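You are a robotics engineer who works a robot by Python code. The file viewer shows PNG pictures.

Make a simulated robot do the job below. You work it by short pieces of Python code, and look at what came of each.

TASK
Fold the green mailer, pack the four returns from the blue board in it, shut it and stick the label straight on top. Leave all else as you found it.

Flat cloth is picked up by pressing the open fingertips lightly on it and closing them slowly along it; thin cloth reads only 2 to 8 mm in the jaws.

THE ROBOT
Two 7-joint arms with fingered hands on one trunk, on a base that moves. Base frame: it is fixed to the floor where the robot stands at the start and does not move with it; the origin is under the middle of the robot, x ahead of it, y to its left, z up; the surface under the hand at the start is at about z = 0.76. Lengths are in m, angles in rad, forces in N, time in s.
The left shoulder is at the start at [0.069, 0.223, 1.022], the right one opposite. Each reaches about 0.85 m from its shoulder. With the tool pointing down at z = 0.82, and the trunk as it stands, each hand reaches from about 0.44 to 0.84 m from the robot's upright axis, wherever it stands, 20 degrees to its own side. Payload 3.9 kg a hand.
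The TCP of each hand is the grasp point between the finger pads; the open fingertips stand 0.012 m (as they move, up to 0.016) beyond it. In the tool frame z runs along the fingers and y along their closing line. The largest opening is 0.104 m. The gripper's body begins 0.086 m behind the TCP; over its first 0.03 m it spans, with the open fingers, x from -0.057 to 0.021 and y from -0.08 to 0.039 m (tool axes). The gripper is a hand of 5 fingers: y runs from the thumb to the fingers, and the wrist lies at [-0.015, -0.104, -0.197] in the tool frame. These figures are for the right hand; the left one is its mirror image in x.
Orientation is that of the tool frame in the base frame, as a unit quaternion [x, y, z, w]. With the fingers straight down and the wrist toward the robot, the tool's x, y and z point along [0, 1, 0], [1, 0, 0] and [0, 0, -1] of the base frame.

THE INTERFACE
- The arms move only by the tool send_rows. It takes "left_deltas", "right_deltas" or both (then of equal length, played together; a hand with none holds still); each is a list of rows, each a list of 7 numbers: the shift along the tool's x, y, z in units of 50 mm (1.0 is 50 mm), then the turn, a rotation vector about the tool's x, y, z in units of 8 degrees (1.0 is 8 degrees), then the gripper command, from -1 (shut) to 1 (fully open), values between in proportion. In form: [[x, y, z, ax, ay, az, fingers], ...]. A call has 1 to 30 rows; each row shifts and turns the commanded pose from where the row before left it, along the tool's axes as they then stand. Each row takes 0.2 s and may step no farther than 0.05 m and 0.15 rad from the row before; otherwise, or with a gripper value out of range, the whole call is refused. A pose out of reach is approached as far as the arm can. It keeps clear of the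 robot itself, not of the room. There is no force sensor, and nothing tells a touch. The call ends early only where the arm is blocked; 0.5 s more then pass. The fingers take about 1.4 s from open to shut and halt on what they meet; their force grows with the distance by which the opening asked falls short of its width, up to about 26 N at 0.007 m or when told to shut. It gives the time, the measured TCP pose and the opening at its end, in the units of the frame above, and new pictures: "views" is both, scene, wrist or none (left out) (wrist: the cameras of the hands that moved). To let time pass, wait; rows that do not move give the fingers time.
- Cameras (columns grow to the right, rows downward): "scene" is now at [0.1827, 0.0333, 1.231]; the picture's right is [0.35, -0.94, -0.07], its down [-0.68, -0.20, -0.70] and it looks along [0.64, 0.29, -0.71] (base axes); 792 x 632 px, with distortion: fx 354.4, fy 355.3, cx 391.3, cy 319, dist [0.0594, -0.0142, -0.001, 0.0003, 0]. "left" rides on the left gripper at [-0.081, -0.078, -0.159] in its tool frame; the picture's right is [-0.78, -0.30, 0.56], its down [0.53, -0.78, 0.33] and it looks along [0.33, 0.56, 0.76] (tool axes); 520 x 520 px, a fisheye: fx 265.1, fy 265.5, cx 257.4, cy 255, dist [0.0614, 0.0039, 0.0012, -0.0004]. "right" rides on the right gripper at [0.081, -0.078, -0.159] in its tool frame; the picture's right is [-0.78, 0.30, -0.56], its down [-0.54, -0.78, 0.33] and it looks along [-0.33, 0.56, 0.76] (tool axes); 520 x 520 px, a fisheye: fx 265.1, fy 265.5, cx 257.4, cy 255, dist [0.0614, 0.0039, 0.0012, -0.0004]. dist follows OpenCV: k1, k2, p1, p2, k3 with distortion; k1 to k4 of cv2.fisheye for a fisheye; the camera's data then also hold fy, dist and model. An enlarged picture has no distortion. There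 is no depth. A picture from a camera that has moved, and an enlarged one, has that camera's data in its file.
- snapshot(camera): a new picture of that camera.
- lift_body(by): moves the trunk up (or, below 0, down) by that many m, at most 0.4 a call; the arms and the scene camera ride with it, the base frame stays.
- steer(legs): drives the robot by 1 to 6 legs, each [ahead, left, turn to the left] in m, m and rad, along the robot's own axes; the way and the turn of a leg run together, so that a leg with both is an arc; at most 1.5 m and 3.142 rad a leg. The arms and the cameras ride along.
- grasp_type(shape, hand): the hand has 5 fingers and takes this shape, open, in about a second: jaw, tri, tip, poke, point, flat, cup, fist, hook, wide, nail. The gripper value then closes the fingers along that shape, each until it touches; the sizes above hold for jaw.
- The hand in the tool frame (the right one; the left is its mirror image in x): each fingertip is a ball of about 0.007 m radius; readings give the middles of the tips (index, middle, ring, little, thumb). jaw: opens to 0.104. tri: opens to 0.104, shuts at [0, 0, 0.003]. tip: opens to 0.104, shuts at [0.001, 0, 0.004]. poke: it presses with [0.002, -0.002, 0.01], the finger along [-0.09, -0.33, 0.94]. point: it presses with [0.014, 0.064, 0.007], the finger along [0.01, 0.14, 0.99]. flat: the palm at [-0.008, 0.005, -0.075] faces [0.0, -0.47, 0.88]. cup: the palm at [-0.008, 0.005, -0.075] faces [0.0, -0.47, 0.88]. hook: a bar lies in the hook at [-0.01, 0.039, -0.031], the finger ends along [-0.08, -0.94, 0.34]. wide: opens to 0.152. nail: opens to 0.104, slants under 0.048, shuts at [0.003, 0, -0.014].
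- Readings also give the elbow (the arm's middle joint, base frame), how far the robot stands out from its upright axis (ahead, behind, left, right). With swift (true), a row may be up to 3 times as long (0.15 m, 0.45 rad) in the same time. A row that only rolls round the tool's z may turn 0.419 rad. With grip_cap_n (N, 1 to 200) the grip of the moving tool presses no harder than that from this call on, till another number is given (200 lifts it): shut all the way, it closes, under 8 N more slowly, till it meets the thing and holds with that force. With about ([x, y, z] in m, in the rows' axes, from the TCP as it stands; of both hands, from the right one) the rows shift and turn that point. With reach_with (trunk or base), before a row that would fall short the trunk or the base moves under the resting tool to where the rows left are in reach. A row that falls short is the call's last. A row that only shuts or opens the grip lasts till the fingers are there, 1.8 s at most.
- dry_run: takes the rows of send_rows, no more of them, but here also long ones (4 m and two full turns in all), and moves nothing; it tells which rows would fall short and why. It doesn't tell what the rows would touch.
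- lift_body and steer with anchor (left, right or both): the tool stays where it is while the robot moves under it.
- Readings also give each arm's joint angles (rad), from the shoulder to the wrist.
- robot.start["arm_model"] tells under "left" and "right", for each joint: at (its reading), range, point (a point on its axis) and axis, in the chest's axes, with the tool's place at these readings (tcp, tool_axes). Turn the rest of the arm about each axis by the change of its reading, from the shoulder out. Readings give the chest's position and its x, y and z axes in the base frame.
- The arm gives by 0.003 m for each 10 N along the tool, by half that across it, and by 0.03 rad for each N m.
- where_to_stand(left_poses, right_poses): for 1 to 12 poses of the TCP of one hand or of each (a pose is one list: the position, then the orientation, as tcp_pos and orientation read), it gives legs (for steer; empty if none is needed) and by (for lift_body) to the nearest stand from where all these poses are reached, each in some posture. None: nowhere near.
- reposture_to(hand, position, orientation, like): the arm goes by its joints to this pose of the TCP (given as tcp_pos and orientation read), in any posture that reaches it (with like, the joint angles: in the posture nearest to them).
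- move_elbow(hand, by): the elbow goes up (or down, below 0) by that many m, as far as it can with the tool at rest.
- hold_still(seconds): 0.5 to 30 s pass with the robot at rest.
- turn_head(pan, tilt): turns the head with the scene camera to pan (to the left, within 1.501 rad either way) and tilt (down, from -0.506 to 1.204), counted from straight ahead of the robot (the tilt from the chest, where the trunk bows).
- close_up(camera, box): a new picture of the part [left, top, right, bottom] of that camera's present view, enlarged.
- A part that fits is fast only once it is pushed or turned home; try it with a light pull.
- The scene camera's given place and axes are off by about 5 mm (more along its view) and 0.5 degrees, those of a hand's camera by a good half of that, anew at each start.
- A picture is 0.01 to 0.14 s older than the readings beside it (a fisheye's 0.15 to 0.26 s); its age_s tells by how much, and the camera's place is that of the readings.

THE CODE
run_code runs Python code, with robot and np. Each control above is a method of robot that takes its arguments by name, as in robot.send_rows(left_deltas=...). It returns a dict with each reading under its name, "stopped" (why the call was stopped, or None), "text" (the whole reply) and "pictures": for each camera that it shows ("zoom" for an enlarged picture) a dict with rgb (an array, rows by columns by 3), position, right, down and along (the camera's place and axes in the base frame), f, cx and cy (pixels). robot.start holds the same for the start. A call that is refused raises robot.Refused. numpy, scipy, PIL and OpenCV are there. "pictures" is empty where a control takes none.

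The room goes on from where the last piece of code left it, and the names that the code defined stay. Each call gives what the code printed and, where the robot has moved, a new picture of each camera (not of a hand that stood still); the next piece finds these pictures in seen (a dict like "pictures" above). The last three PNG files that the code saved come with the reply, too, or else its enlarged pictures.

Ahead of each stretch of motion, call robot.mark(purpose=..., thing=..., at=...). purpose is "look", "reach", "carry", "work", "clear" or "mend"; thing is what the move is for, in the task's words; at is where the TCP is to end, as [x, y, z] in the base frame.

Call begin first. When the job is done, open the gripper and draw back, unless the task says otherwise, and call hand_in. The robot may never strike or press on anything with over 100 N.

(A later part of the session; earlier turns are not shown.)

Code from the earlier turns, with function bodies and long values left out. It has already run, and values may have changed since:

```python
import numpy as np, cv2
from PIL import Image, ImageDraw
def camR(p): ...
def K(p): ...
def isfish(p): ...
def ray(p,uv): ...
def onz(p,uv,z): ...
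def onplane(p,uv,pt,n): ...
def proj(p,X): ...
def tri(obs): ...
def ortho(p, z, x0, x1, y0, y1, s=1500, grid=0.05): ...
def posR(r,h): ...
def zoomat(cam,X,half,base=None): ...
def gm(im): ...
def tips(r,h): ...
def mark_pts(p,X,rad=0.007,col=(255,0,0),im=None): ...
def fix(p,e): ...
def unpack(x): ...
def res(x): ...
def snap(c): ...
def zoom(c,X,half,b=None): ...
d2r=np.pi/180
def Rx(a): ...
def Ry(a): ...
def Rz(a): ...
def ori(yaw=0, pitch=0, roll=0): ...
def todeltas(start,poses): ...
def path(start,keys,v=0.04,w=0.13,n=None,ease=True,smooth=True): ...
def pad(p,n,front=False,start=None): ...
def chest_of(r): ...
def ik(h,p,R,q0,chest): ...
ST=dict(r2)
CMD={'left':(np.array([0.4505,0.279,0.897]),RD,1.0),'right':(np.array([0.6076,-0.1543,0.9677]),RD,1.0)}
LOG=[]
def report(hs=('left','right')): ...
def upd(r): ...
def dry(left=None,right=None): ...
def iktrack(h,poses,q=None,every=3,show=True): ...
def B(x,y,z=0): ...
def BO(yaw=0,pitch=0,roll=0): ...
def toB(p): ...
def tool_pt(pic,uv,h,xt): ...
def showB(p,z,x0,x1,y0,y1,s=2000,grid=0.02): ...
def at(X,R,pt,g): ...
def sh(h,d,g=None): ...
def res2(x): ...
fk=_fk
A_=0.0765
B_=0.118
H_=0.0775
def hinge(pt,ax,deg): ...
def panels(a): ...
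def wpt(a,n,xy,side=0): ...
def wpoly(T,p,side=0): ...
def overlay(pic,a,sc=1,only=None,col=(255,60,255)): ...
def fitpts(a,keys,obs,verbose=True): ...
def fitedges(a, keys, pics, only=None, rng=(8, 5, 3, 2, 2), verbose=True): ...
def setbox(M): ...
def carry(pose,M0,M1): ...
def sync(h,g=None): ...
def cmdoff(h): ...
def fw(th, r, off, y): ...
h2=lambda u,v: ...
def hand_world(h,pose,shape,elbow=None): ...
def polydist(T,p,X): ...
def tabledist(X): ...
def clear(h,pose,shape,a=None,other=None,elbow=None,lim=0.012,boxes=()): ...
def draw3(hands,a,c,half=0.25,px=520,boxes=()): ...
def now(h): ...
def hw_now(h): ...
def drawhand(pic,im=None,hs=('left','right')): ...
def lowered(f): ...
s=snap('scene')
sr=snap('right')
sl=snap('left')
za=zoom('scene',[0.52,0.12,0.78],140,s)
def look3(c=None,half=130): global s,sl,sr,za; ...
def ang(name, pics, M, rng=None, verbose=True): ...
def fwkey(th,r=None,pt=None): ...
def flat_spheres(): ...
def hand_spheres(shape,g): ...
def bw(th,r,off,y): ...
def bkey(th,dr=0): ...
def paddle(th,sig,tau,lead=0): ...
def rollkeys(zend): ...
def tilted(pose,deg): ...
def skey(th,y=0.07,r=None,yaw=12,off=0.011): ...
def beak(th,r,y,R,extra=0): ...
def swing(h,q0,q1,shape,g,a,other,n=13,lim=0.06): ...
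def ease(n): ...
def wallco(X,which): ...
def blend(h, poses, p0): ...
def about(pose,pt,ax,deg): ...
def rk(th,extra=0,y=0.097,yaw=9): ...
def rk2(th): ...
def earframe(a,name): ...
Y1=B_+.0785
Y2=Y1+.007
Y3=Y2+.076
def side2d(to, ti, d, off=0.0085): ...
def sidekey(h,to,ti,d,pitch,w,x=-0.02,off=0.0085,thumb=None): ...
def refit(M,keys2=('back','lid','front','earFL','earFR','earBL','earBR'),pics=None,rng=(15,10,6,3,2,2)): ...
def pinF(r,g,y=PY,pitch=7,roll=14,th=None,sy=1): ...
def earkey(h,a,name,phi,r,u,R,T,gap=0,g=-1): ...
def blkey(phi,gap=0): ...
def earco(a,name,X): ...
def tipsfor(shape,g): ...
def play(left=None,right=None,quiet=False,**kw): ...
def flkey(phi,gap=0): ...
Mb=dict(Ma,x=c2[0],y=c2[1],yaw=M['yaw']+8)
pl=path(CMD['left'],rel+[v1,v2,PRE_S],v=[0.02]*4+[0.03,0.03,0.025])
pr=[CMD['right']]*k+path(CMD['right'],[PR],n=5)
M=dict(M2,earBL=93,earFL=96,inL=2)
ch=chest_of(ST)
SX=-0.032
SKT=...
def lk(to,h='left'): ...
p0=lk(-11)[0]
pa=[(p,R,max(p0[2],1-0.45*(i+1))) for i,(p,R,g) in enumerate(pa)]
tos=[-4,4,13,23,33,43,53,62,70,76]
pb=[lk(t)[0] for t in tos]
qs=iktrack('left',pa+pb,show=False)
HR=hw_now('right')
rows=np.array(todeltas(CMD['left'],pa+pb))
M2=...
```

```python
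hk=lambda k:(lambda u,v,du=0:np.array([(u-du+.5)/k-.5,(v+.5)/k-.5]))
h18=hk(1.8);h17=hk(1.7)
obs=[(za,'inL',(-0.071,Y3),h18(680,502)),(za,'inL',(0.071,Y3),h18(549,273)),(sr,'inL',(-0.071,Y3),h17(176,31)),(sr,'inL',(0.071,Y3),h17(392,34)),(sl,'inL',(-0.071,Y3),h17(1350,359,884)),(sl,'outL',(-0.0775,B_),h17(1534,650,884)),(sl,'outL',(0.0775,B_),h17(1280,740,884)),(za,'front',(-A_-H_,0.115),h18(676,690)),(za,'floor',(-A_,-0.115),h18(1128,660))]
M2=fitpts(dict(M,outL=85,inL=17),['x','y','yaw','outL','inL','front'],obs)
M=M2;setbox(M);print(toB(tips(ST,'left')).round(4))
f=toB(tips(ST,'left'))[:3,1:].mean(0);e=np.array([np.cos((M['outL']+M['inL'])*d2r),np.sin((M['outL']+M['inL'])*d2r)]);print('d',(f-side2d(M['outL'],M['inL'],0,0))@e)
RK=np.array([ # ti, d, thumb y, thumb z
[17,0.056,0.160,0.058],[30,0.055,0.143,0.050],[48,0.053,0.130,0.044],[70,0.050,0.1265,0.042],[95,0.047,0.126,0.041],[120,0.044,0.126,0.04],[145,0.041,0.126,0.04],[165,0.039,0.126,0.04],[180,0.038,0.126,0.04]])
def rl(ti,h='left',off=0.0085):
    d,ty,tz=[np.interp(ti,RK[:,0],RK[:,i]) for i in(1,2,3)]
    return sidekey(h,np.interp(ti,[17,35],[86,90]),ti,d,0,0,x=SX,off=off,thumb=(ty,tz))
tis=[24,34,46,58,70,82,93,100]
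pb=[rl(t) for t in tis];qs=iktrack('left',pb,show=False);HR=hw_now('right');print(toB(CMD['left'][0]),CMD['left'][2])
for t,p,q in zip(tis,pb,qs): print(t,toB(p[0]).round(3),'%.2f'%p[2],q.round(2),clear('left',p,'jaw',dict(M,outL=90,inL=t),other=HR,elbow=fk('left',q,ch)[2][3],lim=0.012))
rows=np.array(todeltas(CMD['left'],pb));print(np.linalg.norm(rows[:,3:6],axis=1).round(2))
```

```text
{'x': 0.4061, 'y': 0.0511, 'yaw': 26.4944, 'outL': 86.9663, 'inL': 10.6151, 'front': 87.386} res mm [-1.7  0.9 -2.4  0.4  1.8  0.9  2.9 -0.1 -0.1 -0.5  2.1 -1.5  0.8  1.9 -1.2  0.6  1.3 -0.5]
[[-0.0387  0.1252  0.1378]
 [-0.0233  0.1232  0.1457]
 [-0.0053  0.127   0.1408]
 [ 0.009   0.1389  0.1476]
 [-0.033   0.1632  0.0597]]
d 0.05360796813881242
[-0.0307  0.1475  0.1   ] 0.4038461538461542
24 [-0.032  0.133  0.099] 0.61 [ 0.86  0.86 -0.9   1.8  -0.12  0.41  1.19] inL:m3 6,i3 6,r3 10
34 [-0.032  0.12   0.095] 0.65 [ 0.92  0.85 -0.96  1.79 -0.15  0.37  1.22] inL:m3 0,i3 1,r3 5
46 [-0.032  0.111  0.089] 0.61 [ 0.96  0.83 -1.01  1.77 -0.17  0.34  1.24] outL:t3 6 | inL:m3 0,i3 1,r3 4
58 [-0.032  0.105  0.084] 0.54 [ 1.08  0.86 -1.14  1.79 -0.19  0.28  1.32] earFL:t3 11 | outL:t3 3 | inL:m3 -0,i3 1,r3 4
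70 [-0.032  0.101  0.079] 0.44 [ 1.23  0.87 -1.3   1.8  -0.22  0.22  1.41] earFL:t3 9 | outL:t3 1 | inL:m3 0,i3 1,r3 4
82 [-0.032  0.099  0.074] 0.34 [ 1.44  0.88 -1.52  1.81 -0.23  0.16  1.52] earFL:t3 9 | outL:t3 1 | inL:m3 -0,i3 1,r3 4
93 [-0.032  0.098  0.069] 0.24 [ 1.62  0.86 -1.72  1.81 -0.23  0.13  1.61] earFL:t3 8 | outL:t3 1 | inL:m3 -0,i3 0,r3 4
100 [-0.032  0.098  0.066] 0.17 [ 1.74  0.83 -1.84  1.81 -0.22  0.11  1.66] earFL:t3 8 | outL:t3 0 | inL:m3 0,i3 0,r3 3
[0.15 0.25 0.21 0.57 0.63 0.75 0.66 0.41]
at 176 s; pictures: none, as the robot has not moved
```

```python
robot.mark(purpose='work',thing='left inner wall of the green mailer',at=[float(v) for v in pb[-1][0]])
play(pb,None)
look3(c=B(0,0.07,0.05),half=130)
M2=dict(M,outL=90,inL=100)
print(toB(tips(ST,'left')).round(4))
overlay(za,M2,1.8).save('a.png')
Image.fromarray(np.hstack([np.array(overlay(sr,M2,1.7)),np.array(overlay(sl,M2,1.7))])).save('b.png')
zr=zoom('right',B(0,0.1,0.05),85,sr);Image.fromarray(zr['rgb']).resize((1040,1040),Image.BICUBIC).save('c.png')
```

```text
left pos [0.3326 0.1255 0.832 ] err mm [-1.1  0.9  6. ] rot err deg [-0.6 -0.5  0. ] w 0.061 jaw q [1.738, 0.846, -1.827, 1.826, -0.248, 0.108, 1.686] elbow [0.0813, 0.5456, 1.0096]
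clock 178.1
[[-0.0387  0.0659  0.0917]
 [-0.0218  0.0653  0.094 ]
 [-0.0052  0.0692  0.0943]
 [ 0.0102  0.0763  0.105 ]
 [-0.0316  0.1272  0.0474]]
at 178 s; pictures: scene, left, a.png, b.png, c.png
```

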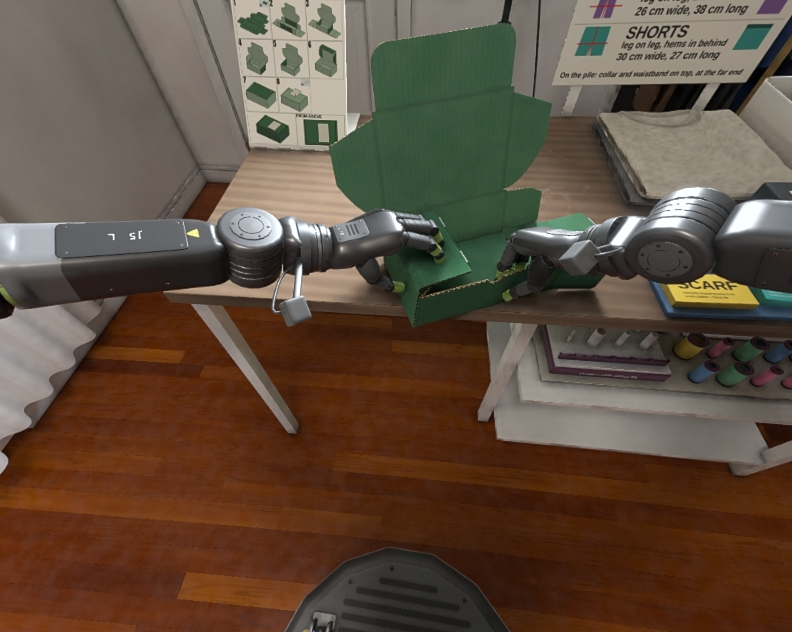

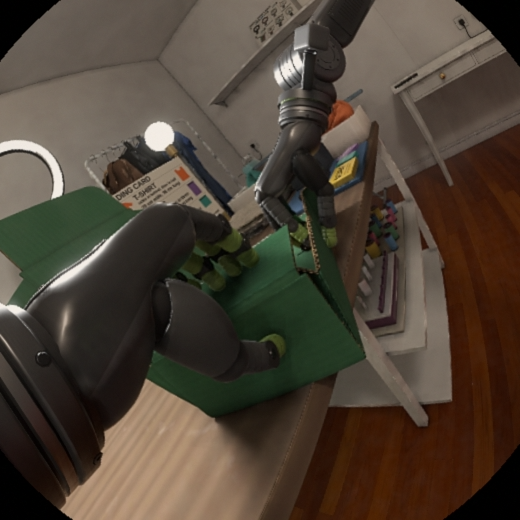

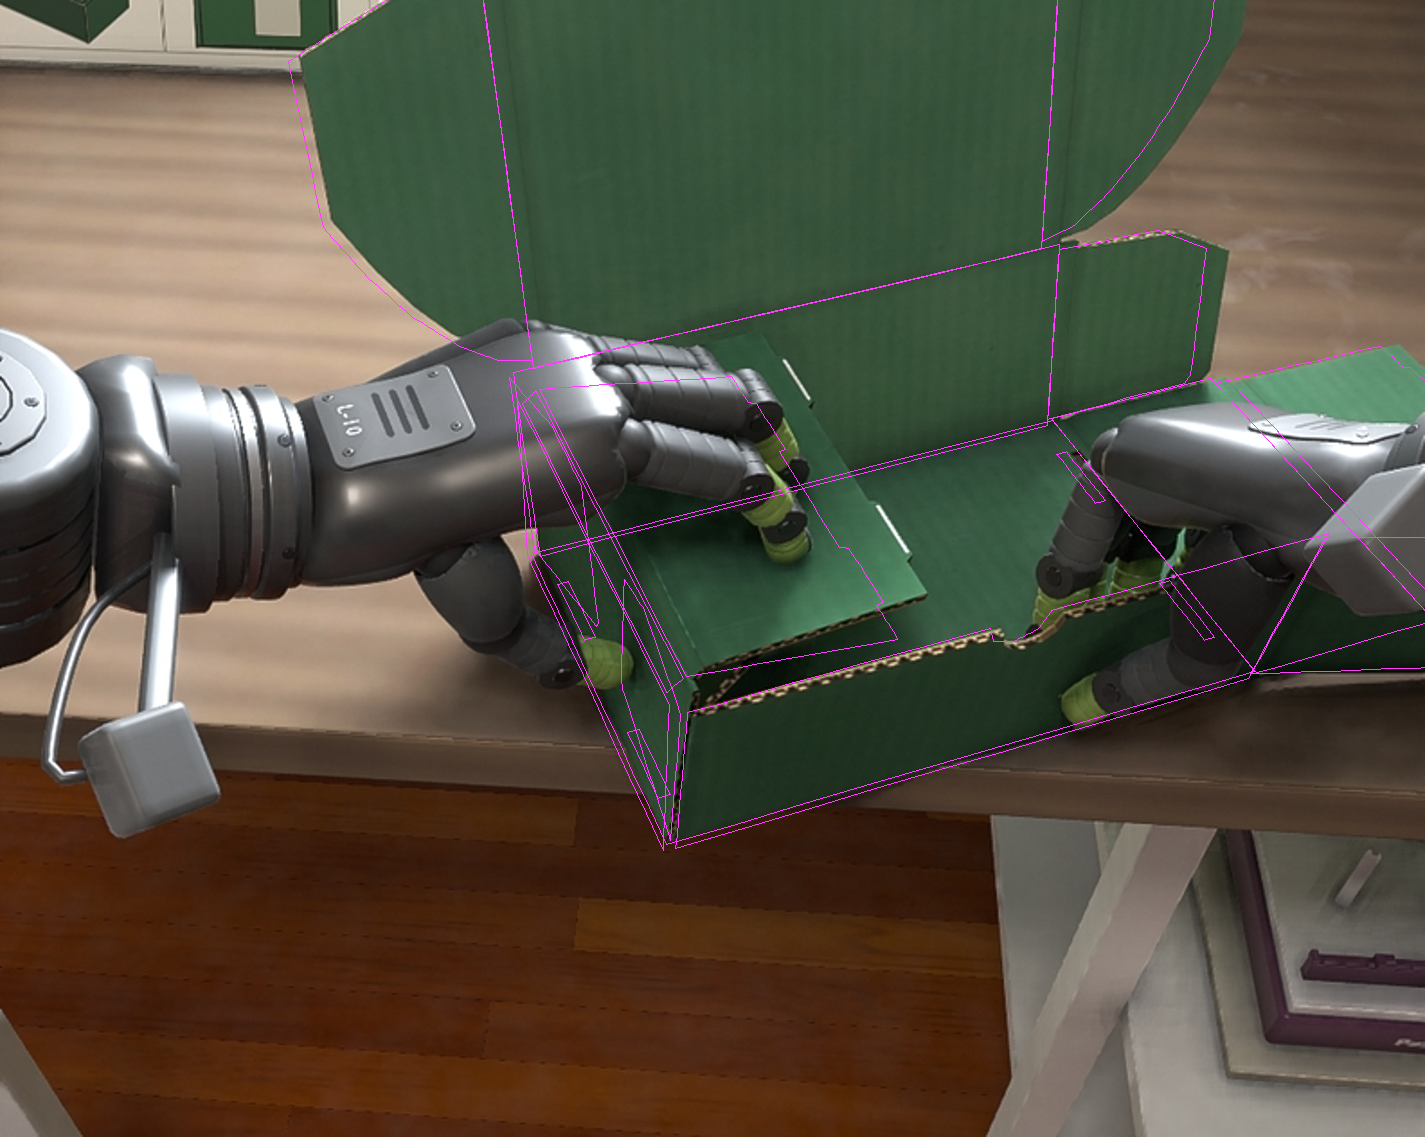

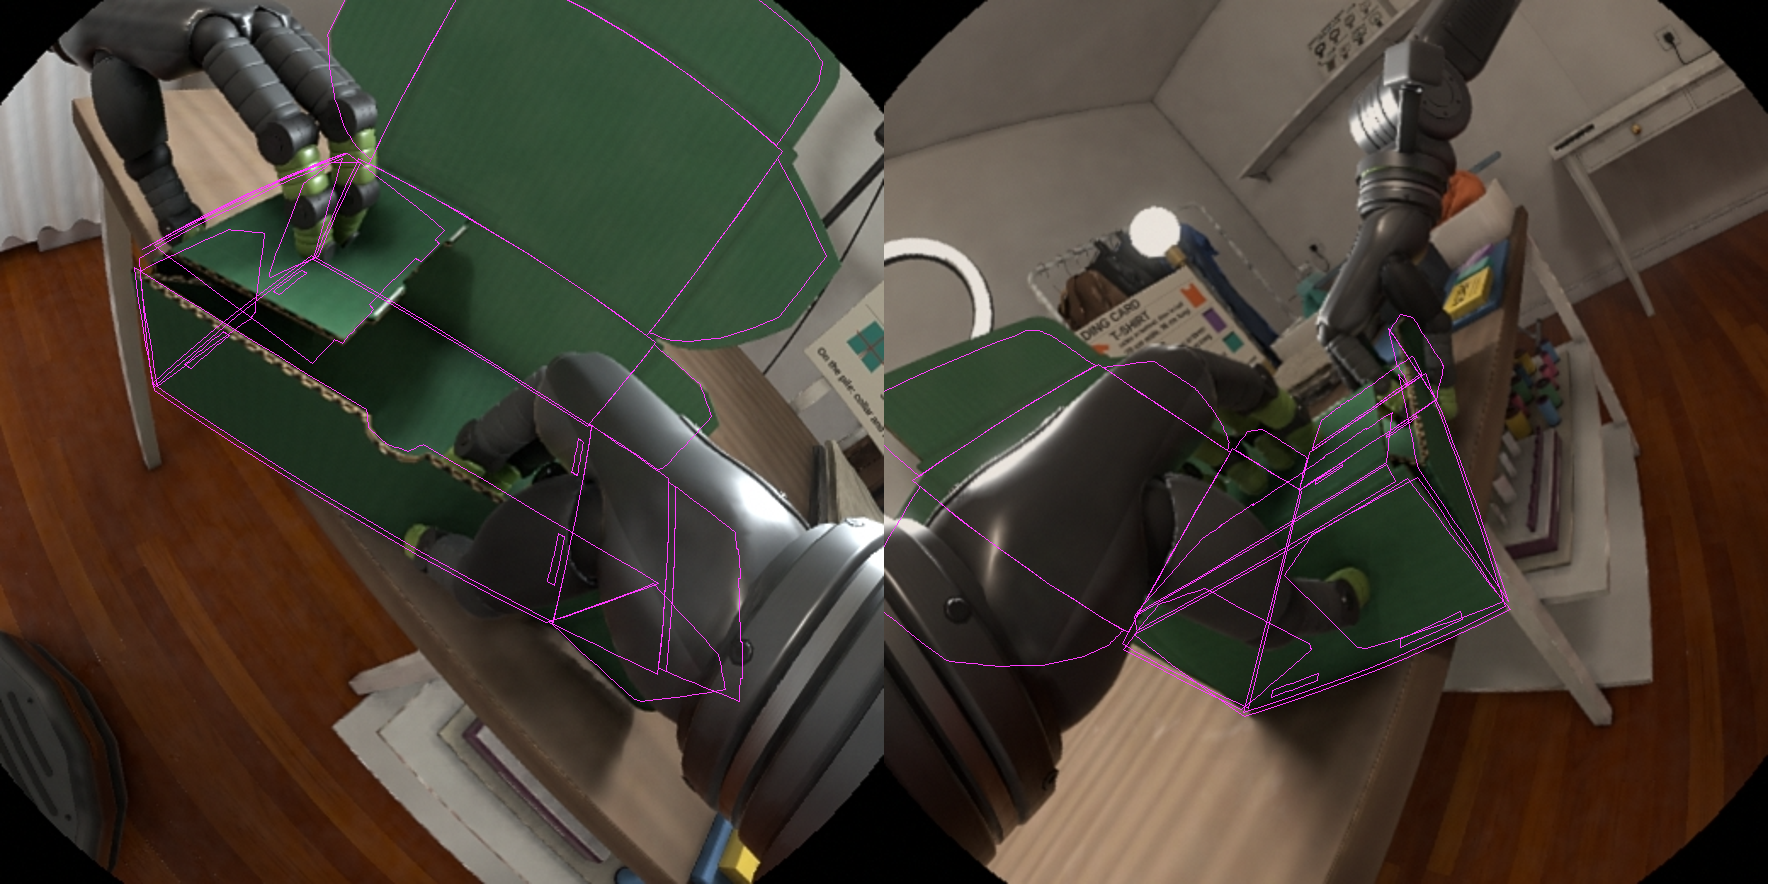

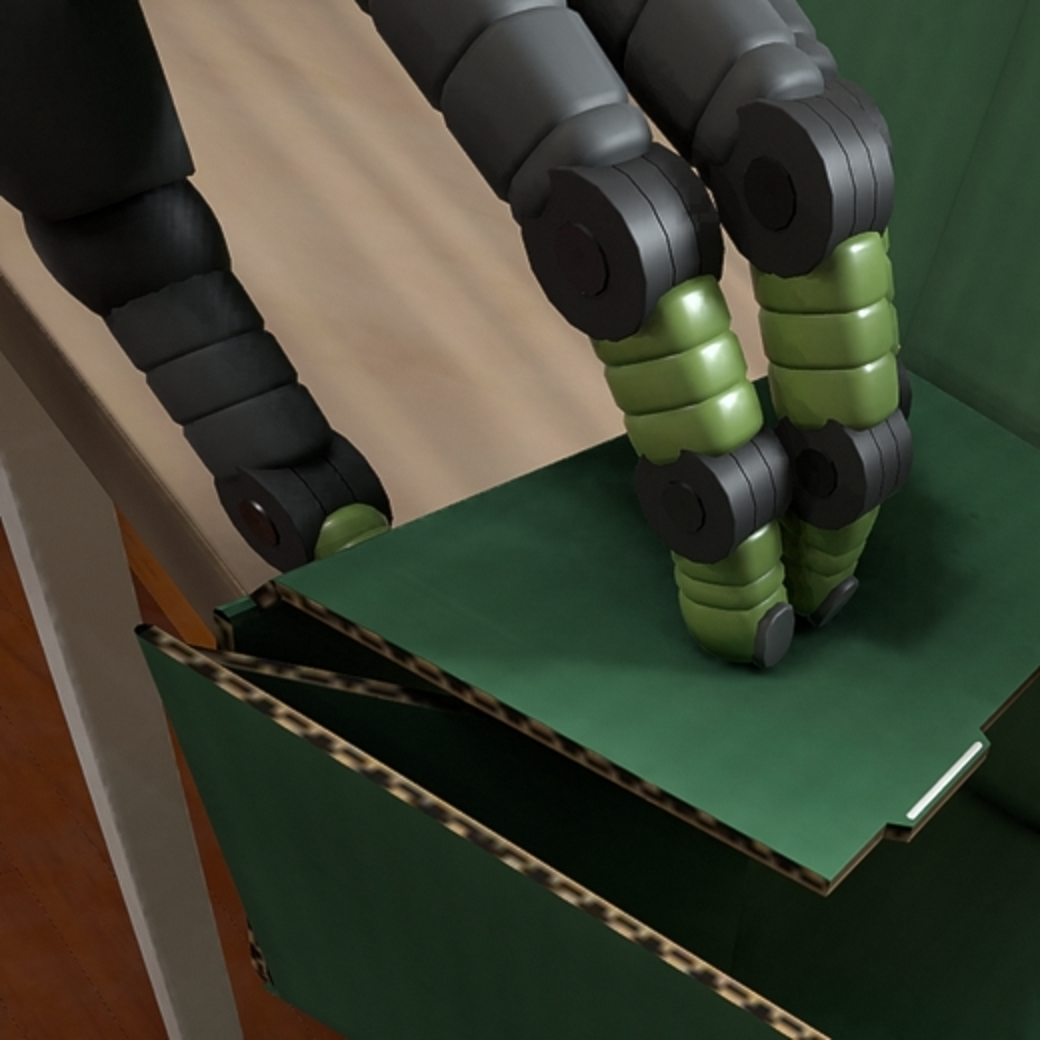

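```python
z1=zoom('scene',B(-0.03,0.10,0.06),55,s);z2=zoom('left',B(-0.06,0.11,0.07),55,sl)
Image.fromarray(z1['rgb']).resize((1584,1264),Image.BICUBIC).save('a.png');Image.fromarray(z2['rgb']).resize((1040,1040),Image.BICUBIC).save('b.png')
print(ST['left_fingertips'],toB(tips(ST,'right')).round(4))
```

```text
[[-0.0061, 0.0386, 0.0043], [0.0108, 0.0404, 0.0028], [0.0274, 0.0375, 0.0003], [0.0429, 0.0382, -0.0125], [0.0009, -0.037, 0.003]] [[-0.0747 -0.0267  0.0309]
 [-0.075  -0.0421  0.0262]
 [-0.0742 -0.06    0.026 ]
 [-0.0708 -0.0773  0.035 ]
 [-0.0878 -0.0336  0.0288]]
at 178 s; pictures: a.png, b.png
```

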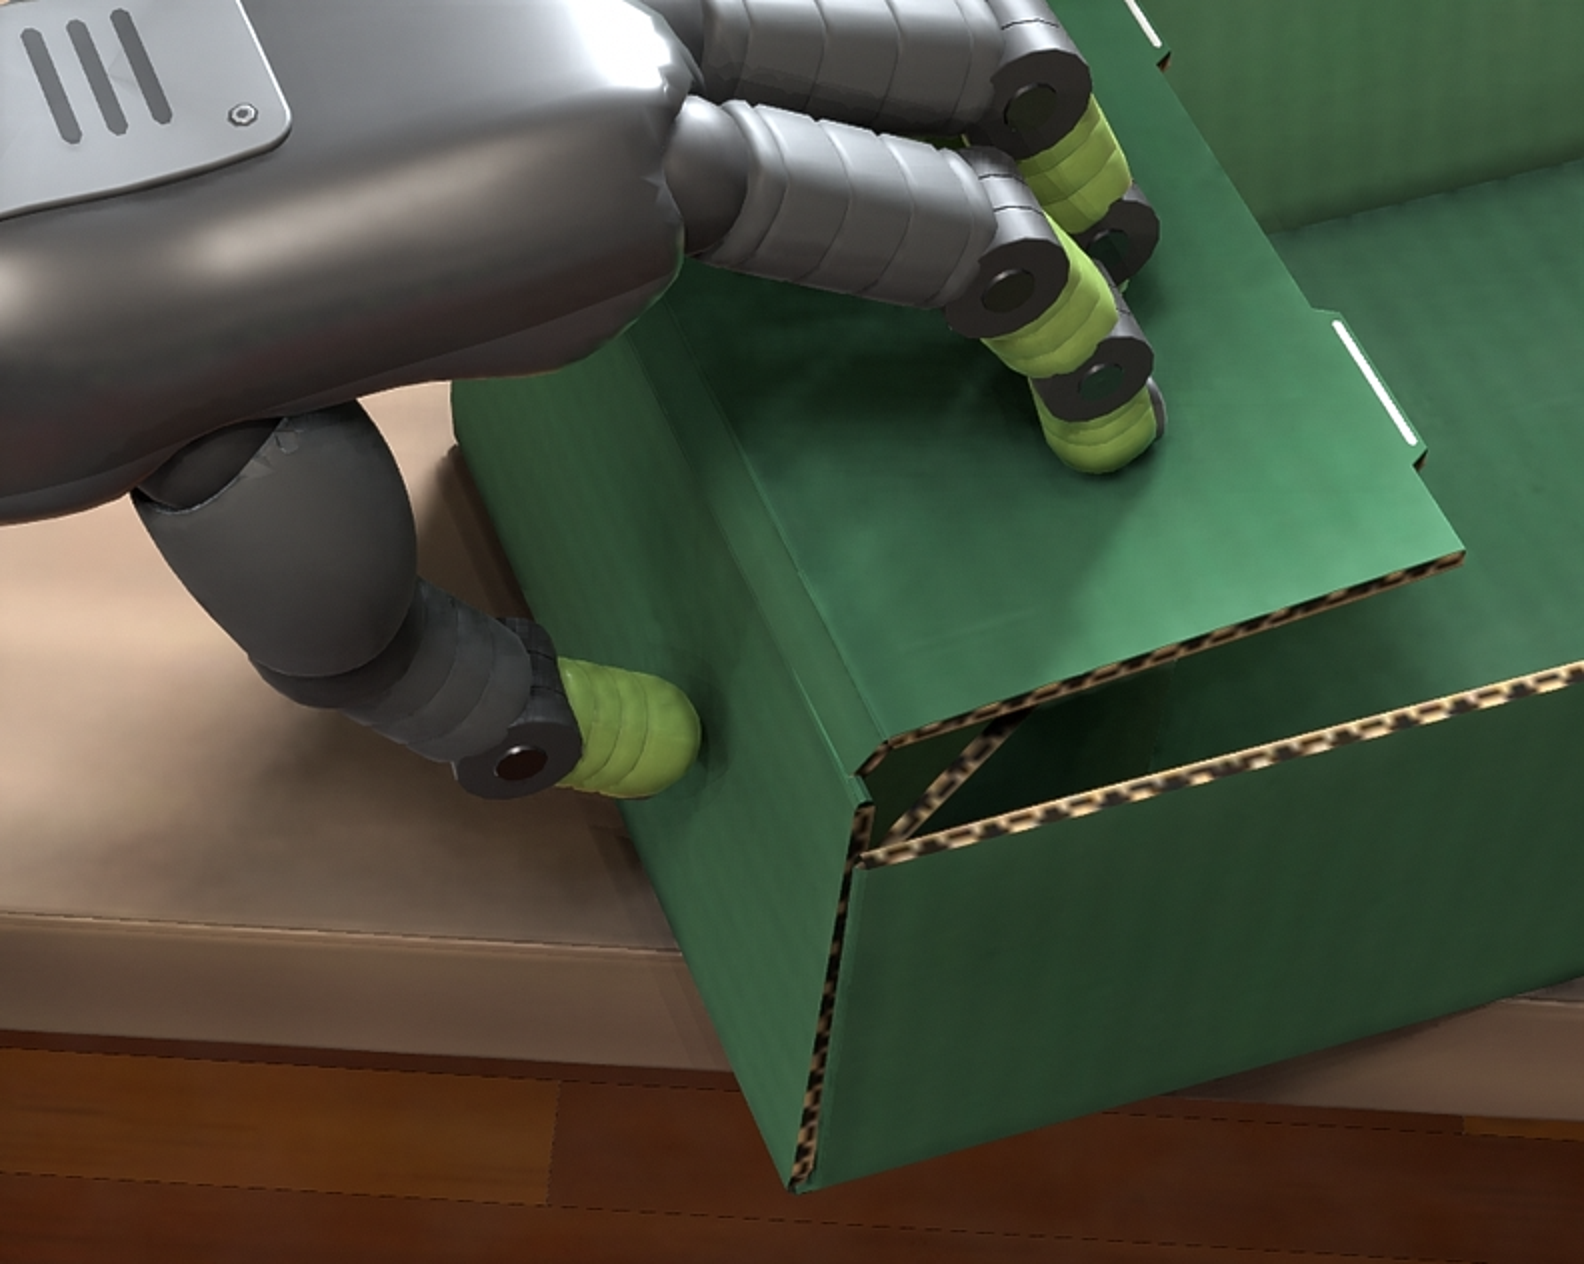

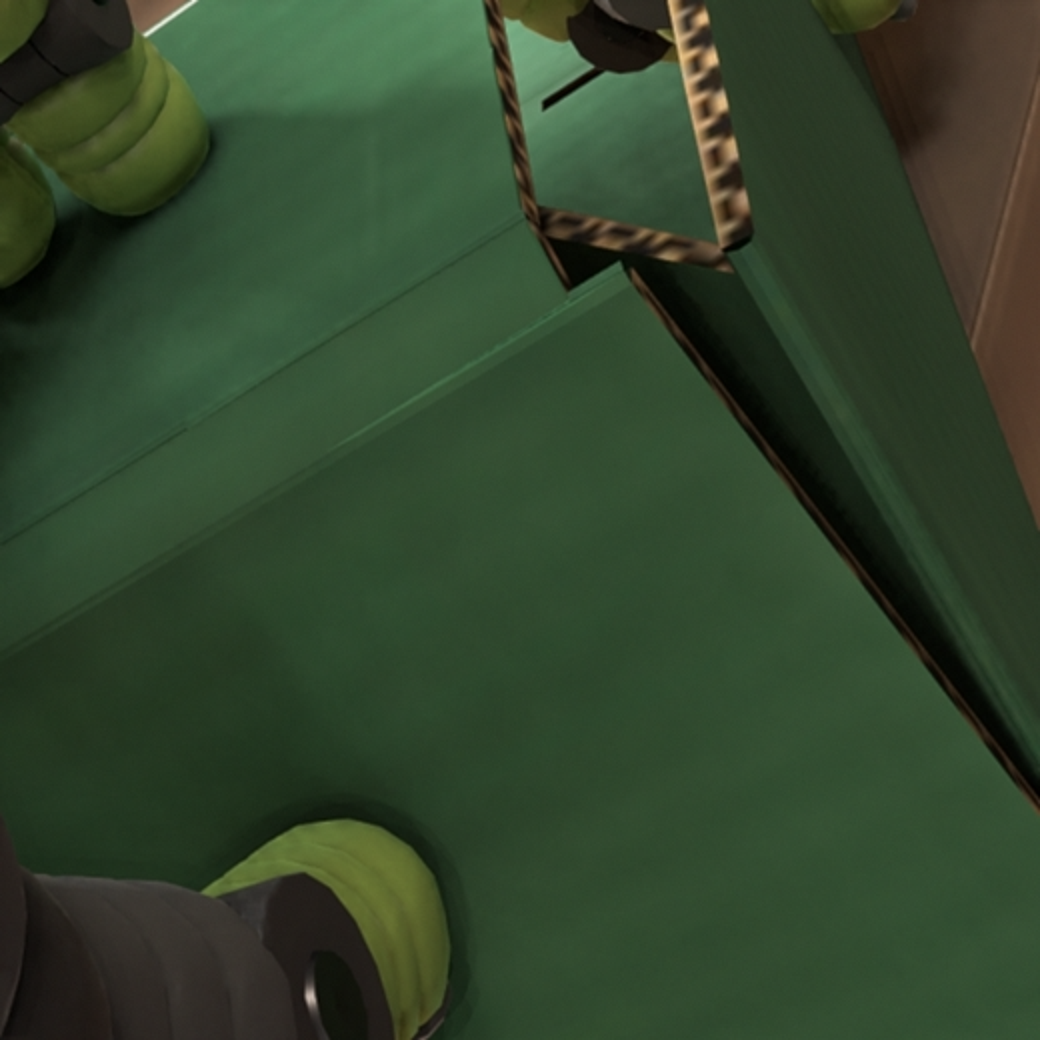

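```python
obs=[(z1,'outL',(-0.0775,Y1),h2(860,803)),(z1,'front',(-A_-H_,0.115),h2(862,869)),(z1,'inL',(-0.071,Y3),h2(1465,550)),(z1,'inL',(-0.0735,Y2),h2(886,742)),(z1,'outL',(-0.0775,B_),h2(790,1190)),
(z1,'inL',(-0.054,Y3+.003),h2(1427,448)),(z1,'inL',(-0.027,Y3+.003),h2(1338,313)),(z2,'outL',(-0.0775,Y1),h2(624,264)),(z2,'front',(-A_-H_,0.115),h2(752,237)),(z2,'inL',(-0.0735,Y2),h2(527,213)),
(zr,'inL',(-0.071,Y3),h2(829,880)),(zr,'inL',(-0.0735,Y2),h2(272,580)),(zr,'front',(-A_-H_,0.115),h2(135,630)),(za,'floor',(-A_,-0.115),h18(1255,672)),(za,'back',(A_+H_,-0.115),h18(1075,243)),(za,'floor',(A_,-0.115),h18(1062,418))]
M2=fitpts(dict(M,outL=93,inL=88,spL=45),['x','y','yaw','outL','inL','spL','front','back'],obs)
M2=fitedges(M2,['back'],[za,sr,s],only=['lid','flap','wing'],rng=(10,6,3,2))
setbox(M2);print(toB(tips(ST,'left')).round(4))
ims=[np.array(overlay(z1,dict(M2,earFL=e),1,only=['earFL','inL','outL','front','spL'])) for e in (125,135)]
Image.fromarray(np.hstack(ims)).save('a.png')
```

```text
{'x': 0.4074, 'y': 0.0479, 'yaw': 25.6223, 'outL': 94.2673, 'inL': 82.9466, 'spL': 35.963, 'front': 83.839, 'back': 73.2023} res mm [-0.8  0.9  0.7  0.7  0.3 -0.   0.5 -0.6  0.1  1.4  0.4  0.3  0.1 -0.5 -1.   1.6 -0.9  0.6 -2.  -0.7 -0.4  0.2  0.3 -0.1  1.   2.2  0.4  1.3 -0.6  1.  -1.8
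  2. ]
{'back': 74.8312} n 179 med mm 1.5
[[-0.0396  0.0687  0.0917]
 [-0.0227  0.0684  0.094 ]
 [-0.0062  0.0725  0.0943]
 [ 0.0092  0.0799  0.105 ]
 [-0.0334  0.1301  0.0474]]
at 178 s; pictures: a.png
```

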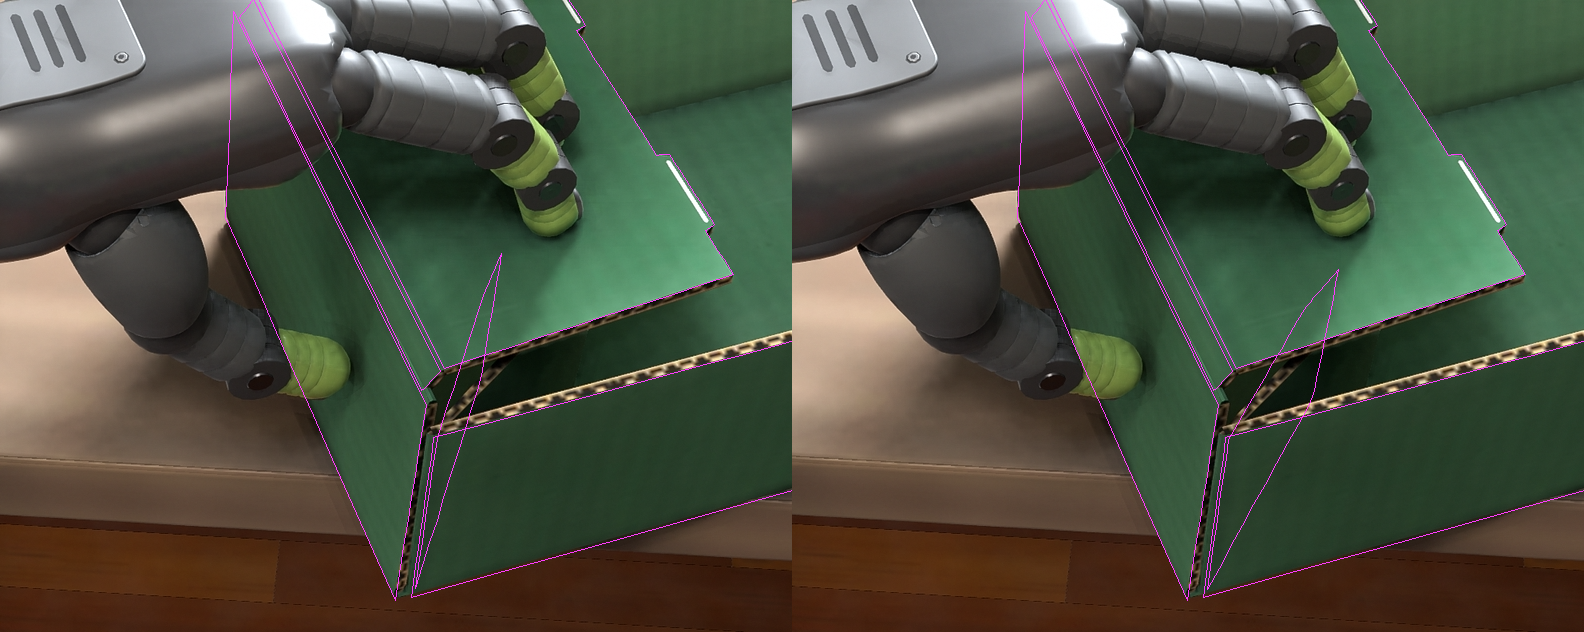

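```python
r=robot.snapshot(camera='left');print({k:r[k] for k in r if k.startswith('left_') or k=='clock'})
print(cmdoff('left'))
for L in LOG[-6:]: print(L['clock'],L['left_tcp_pos'],L['left_joint angles'])
```

```text
{}
[-0.001  -0.0006  0.0004]
143.2 [0.4322, 0.1303, 0.7864] [0.913, 0.178, -0.75, 1.712, -0.119, -1.459, 1.874]
150.0 [0.2304, 0.1983, 0.7965] [0.288, 0.621, -0.557, 2.51, -0.07, -1.251, 1.892]
160.8 [0.3461, 0.094, 0.7868] [1.021, 0.295, -0.82, 1.869, 0.407, -1.548, 1.251]
170.7 [0.2232, 0.3241, 0.7606] [0.234, 0.967, -0.532, 1.525, 0.161, 1.192, 0.785]
176.0 [0.311, 0.168, 0.8613] [0.813, 0.89, -0.852, 1.813, -0.099, 0.456, 1.164]
178.1 [0.3326, 0.1255, 0.832] [1.738, 0.846, -1.827, 1.826, -0.248, 0.108, 1.686]
at 178 s; pictures: scene
```

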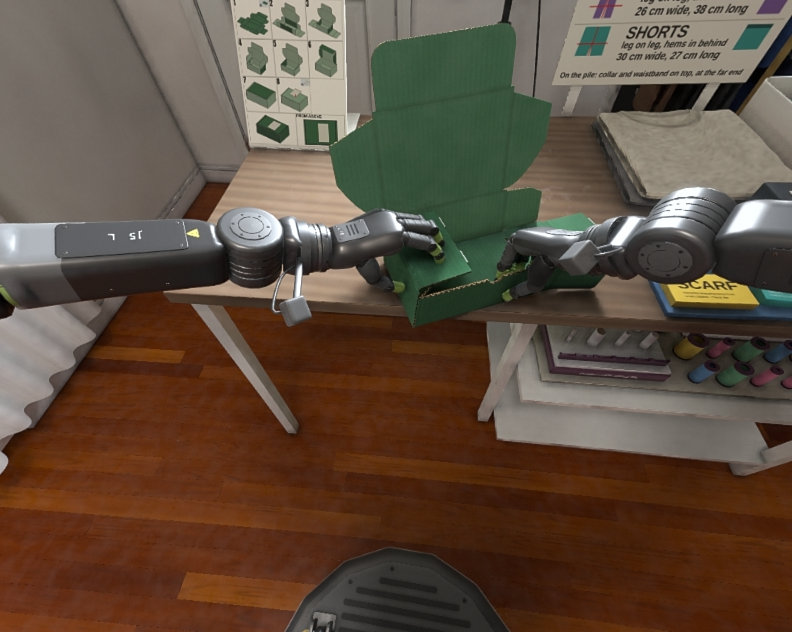

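```python
M=dict(M2,earFL=143);setbox(M)
p,R=posR(ST,'left');tg=(p+Rz(M['yaw']).apply([0,0.007,0.001]),CMD['left'][1],CMD['left'][2])
robot.mark(purpose='mend',thing='left side wall of the green mailer',at=[float(v) for v in tg[0]])
play(path(CMD['left'],[tg],n=3),None)
look3(c=B(0,0.07,0.05),half=130);z1=zoom('scene',B(-0.03,0.10,0.06),55,s);zr=zoom('right',B(0,0.1,0.05),85,sr)
print(toB(tips(ST,'left')).round(4))
overlay(z1,dict(M,outL=89,earFL=97),2,only=['earFL','inL','outL','front','spL']).save('a.png');Image.fromarray(zr['rgb']).resize((1040,1040),Image.BICUBIC).save('c.png')
```

```text
left pos [0.3297 0.1306 0.8374] err mm [ 0.1 -1.2  4.4] rot err deg [-0.3 -0.4 -0.1] w 0.061 jaw q [1.77, 0.866, -1.85, 1.845, -0.244, 0.115, 1.696] elbow [0.0767, 0.5517, 1.0185]
clock 179.3
[[-0.0404  0.0763  0.0954]
 [-0.0233  0.0756  0.0967]
 [-0.0064  0.0783  0.0998]
 [ 0.0097  0.0833  0.1106]
 [-0.0341  0.1377  0.0522]]
at 179 s; pictures: scene, left, a.png, c.png
```

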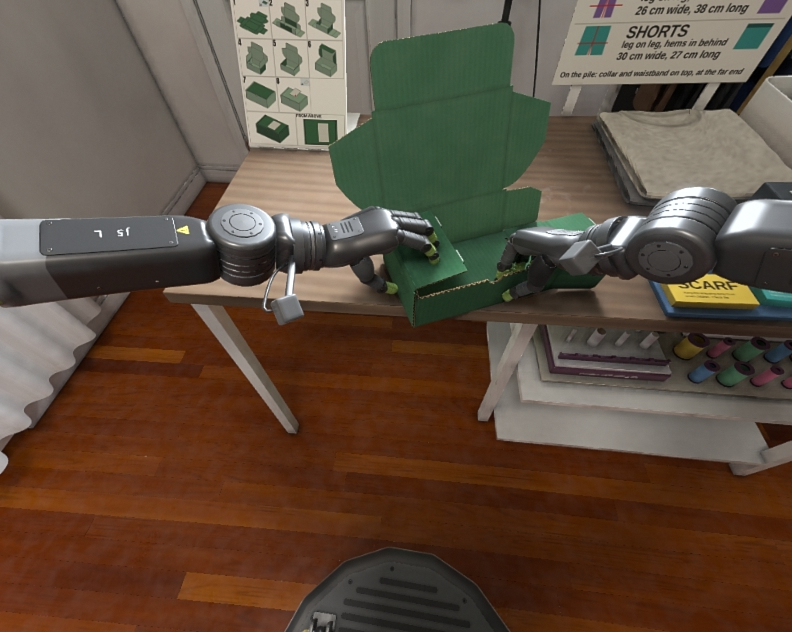

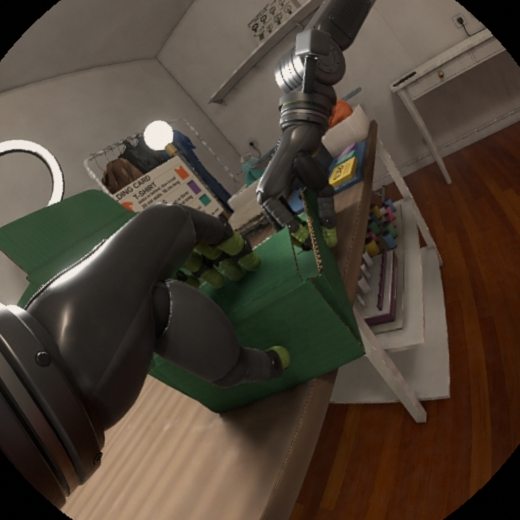

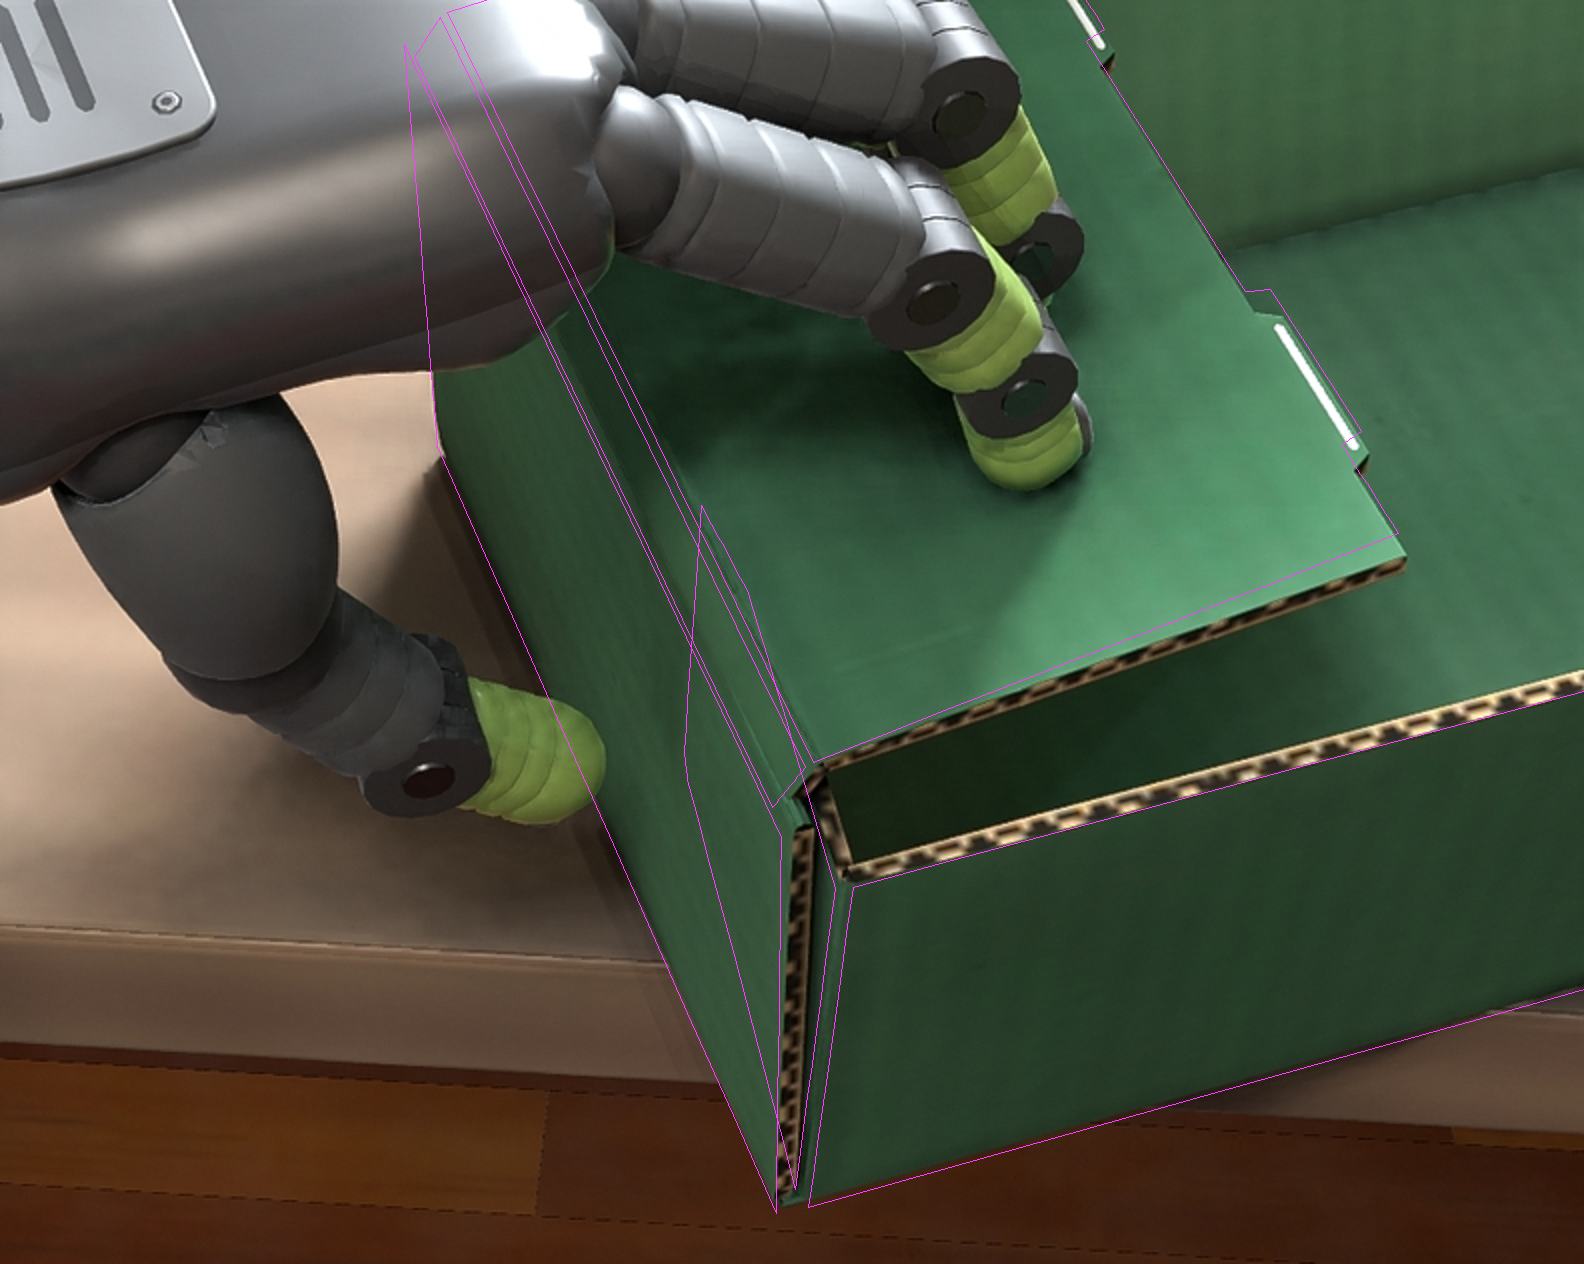

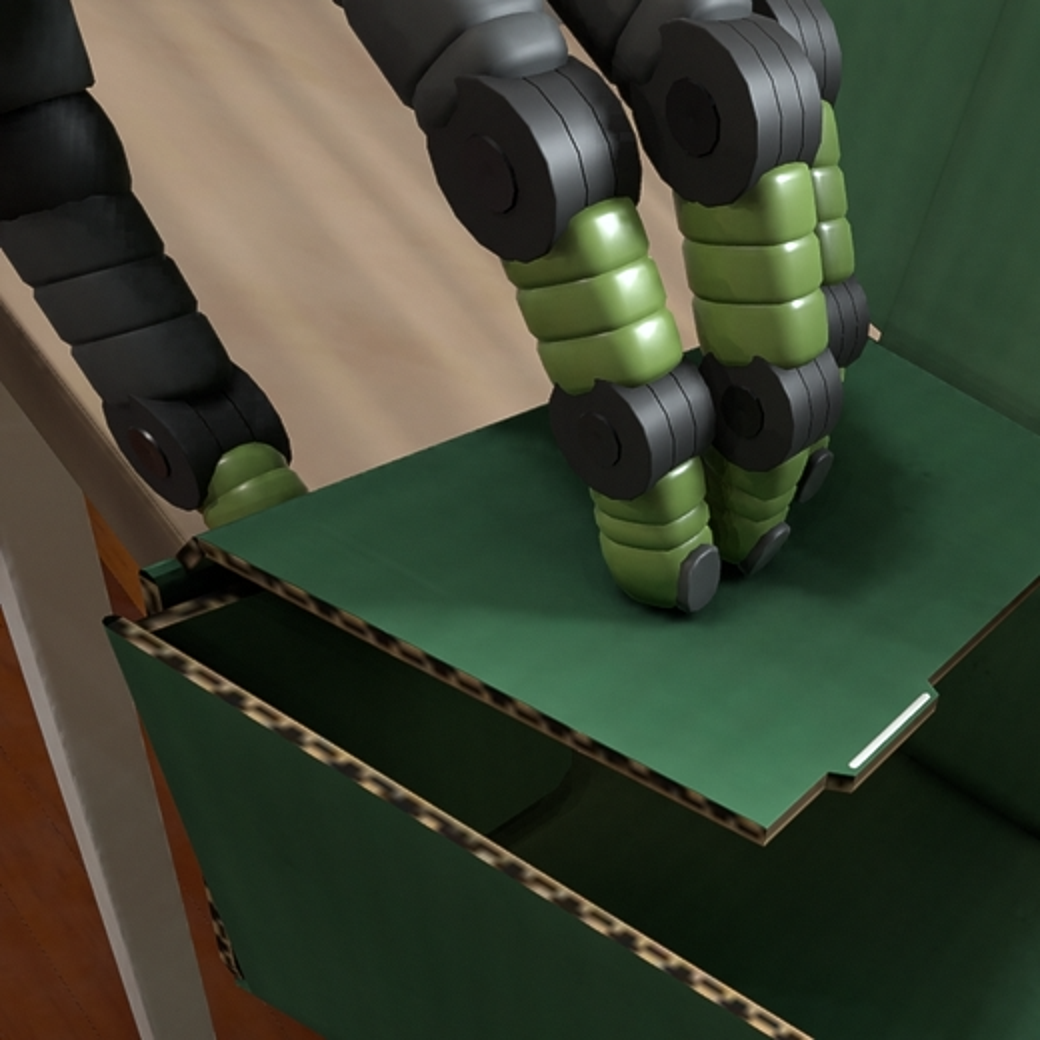

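```python
obs=[(z1,'outL',(-0.0775,Y1),h2(796,828)),(z1,'front',(-A_-H_,0.115),h2(848,880)),(z1,'inL',(-0.071,Y3),h2(1406,557)),(z1,'inL',(-0.0735,Y2),h2(818,764)),(z1,'outL',(-0.0775,B_),h2(777,1207)),
(z1,'inL',(-0.054,Y3+.003),h2(1368,455)),(z1,'inL',(-0.027,Y3+.003),h2(1280,316)),(zr,'inL',(-0.071,Y3),h2(766,828)),(zr,'inL',(-0.0735,Y2),h2(196,538)),(zr,'front',(-A_-H_,0.115),h2(102,622)),(z1,'outL',(0.0775,B_),h2(441,453))]
M2=fitpts(dict(M,outL=90,earFL=96),['x','y','yaw','outL','inL','spL','front'],obs)
M2=fitedges(M2,['back'],[za,sr,s],only=['lid','flap','wing'],rng=(10,6,3,2))
M=M2;setbox(M);T=toB(tips(ST,'left'));print(T.round(4));ch=chest_of(ST)
f=T[:2,1:].mean(0);an=(M['outL']+M['inL'])*d2r;v=f-side2d(M['outL'],M['inL'],0,0);print('d',v@[np.cos(an),np.sin(an)],'off',v@[np.sin(an),-np.cos(an)])
def rl(ti,h='left'):
    I=lambda xs,ys:np.interp(ti,xs,ys)
    return sidekey(h,88.5,ti,I([85,180],[0.038,0.034]),0,0,x=-0.033,off=0.0055,thumb=(I([85,115],[0.137,0.1295]),I([85,130,180],[0.049,0.046,0.046])))
tis=[92,101,111,121,131,141,149,154]
pb=[rl(t) for t in tis];qs=iktrack('left',pb,show=False);HR=hw_now('right');print(toB(CMD['left'][0]),CMD['left'][2],toB(rl(85)[0]),rl(85)[2])
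Mq={k:v for k,v in M.items() if k!='spL'}
for t,p,q in zip(tis,pb,qs): print(t,toB(p[0]).round(4),'%.2f'%p[2],q.round(2),clear('left',p,'jaw',dict(Mq,outL=89,inL=t),other=HR,elbow=fk('left',q,ch)[2][3],lim=0.012))
rows=np.array(todeltas(CMD['left'],pb));print(np.linalg.norm(rows[:,3:6],axis=1).round(2))
```

```text
{'x': 0.4069, 'y': 0.0482, 'yaw': 25.407, 'outL': 90.413, 'inL': 84.8806, 'spL': 35.1674, 'front': 84.1745} res mm [-0.6  0.7 -0.3  0.6  0.3  0.   0.7 -0.6 -0.8  0.9  0.5  0.1  0.3 -0.2 -0.7  0.  -0.  -0.5  0.9  1.1 -0.7 -1. ]
{'back': 73.8221} n 177 med mm 1.35
[[-0.0403  0.0757  0.0954]
 [-0.0232  0.0751  0.0967]
 [-0.0064  0.0779  0.0998]
 [ 0.0097  0.0829  0.1106]
 [-0.0343  0.1371  0.0522]]
d 0.03806120794237289 off 0.007818126074446433
[-0.034   0.1087  0.073 ] 0.17005399335795301 [-0.033   0.1101  0.0752] 0.164759085894012
92 [-0.033   0.1087  0.0726] 0.10 [ 1.76  0.86 -1.85  1.81 -0.25  0.15  1.69] outL:t3 9 | inL:m3 -3,i3 -2,r3 1
101 [-0.033   0.1072  0.0692] 0.01 [ 1.85  0.82 -1.95  1.81 -0.24  0.14  1.74] outL:t3 7 | inL:m3 -3,i3 -2,r3 1
111 [-0.033   0.1061  0.0656] -0.11 [ 1.94  0.78 -2.05  1.8  -0.23  0.13  1.79] outL:t3 4 | inL:m3 -3,i3 -3,r3 0
121 [-0.033   0.1063  0.0621] -0.21 [ 2.04  0.72 -2.16  1.79 -0.22  0.13  1.84] earFL:t3 12 | outL:t3 3 | inL:m3 -3,i3 -3,r3 0
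131 [-0.033   0.1074  0.0589] -0.30 [ 2.13  0.66 -2.26  1.78 -0.2   0.14  1.9 ] earFL:t3 11 | outL:t3 3 | inL:m3 -3,i3 -3,r3 -0
141 [-0.033   0.109   0.0563] -0.40 [ 2.21  0.58 -2.35  1.76 -0.18  0.16  1.96] earFL:t3 11 | outL:t3 3 | inL:m3 -3,i3 -3,r3 -1
149 [-0.033   0.1105  0.0545] -0.48 [ 2.27  0.52 -2.42  1.75 -0.17  0.19  2.01] earFL:r3 10,m3 10,t3 11 | outL:t3 3 | inL:m3 -3,i3 -3,r3 -1
154 [-0.033   0.1116  0.0535] -0.54 [ 2.29  0.48 -2.45  1.74 -0.16  0.2   2.03] earFL:r3 8,m3 8,i3 10 | outL:t3 3 | inL:m3 -3,i3 -3,r3 -1
[0.14 0.38 0.41 0.49 0.52 0.58 0.45 0.28]
at 179 s; pictures: none, as the robot has not moved
```

```python
robot.mark(purpose='work',thing='left inner wall of the green mailer',at=[float(v) for v in pb[-1][0]])
play(pb,None)
look3(c=B(0,0.07,0.05),half=130);z1=zoom('scene',B(-0.02,0.10,0.05),60,s);zr=zoom('right',B(0,0.1,0.04),85,sr)
print(toB(tips(ST,'left')).round(4))
Mq=dict(Mq,outL=89,inL=152)
overlay(z1,Mq,2,only=['inL','outL','front','spL']).save('a.png');overlay(zr,Mq,2,only=['inL','slotL','back']).save('c.png');overlay(sl,Mq,2,only=['outL','back','spL']).save('b.png')
```

```text
left pos [0.3324 0.1283 0.8418] err mm [ 3.2 -6.5 28.3] rot err deg [-3.6 -2.7 -0.4] w 0.0495 jaw q [2.302, 0.536, -2.395, 1.754, -0.148, 0.204, 1.997] elbow [0.1055, 0.4688, 1.1604]
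clock 181.5
[[-0.0411  0.0655  0.0888]
 [-0.0222  0.0655  0.0892]
 [-0.0061  0.0724  0.0905]
 [ 0.0096  0.078   0.1017]
 [-0.0338  0.1209  0.0758]]
at 182 s; pictures: scene, left, a.png, c.png, b.png
```

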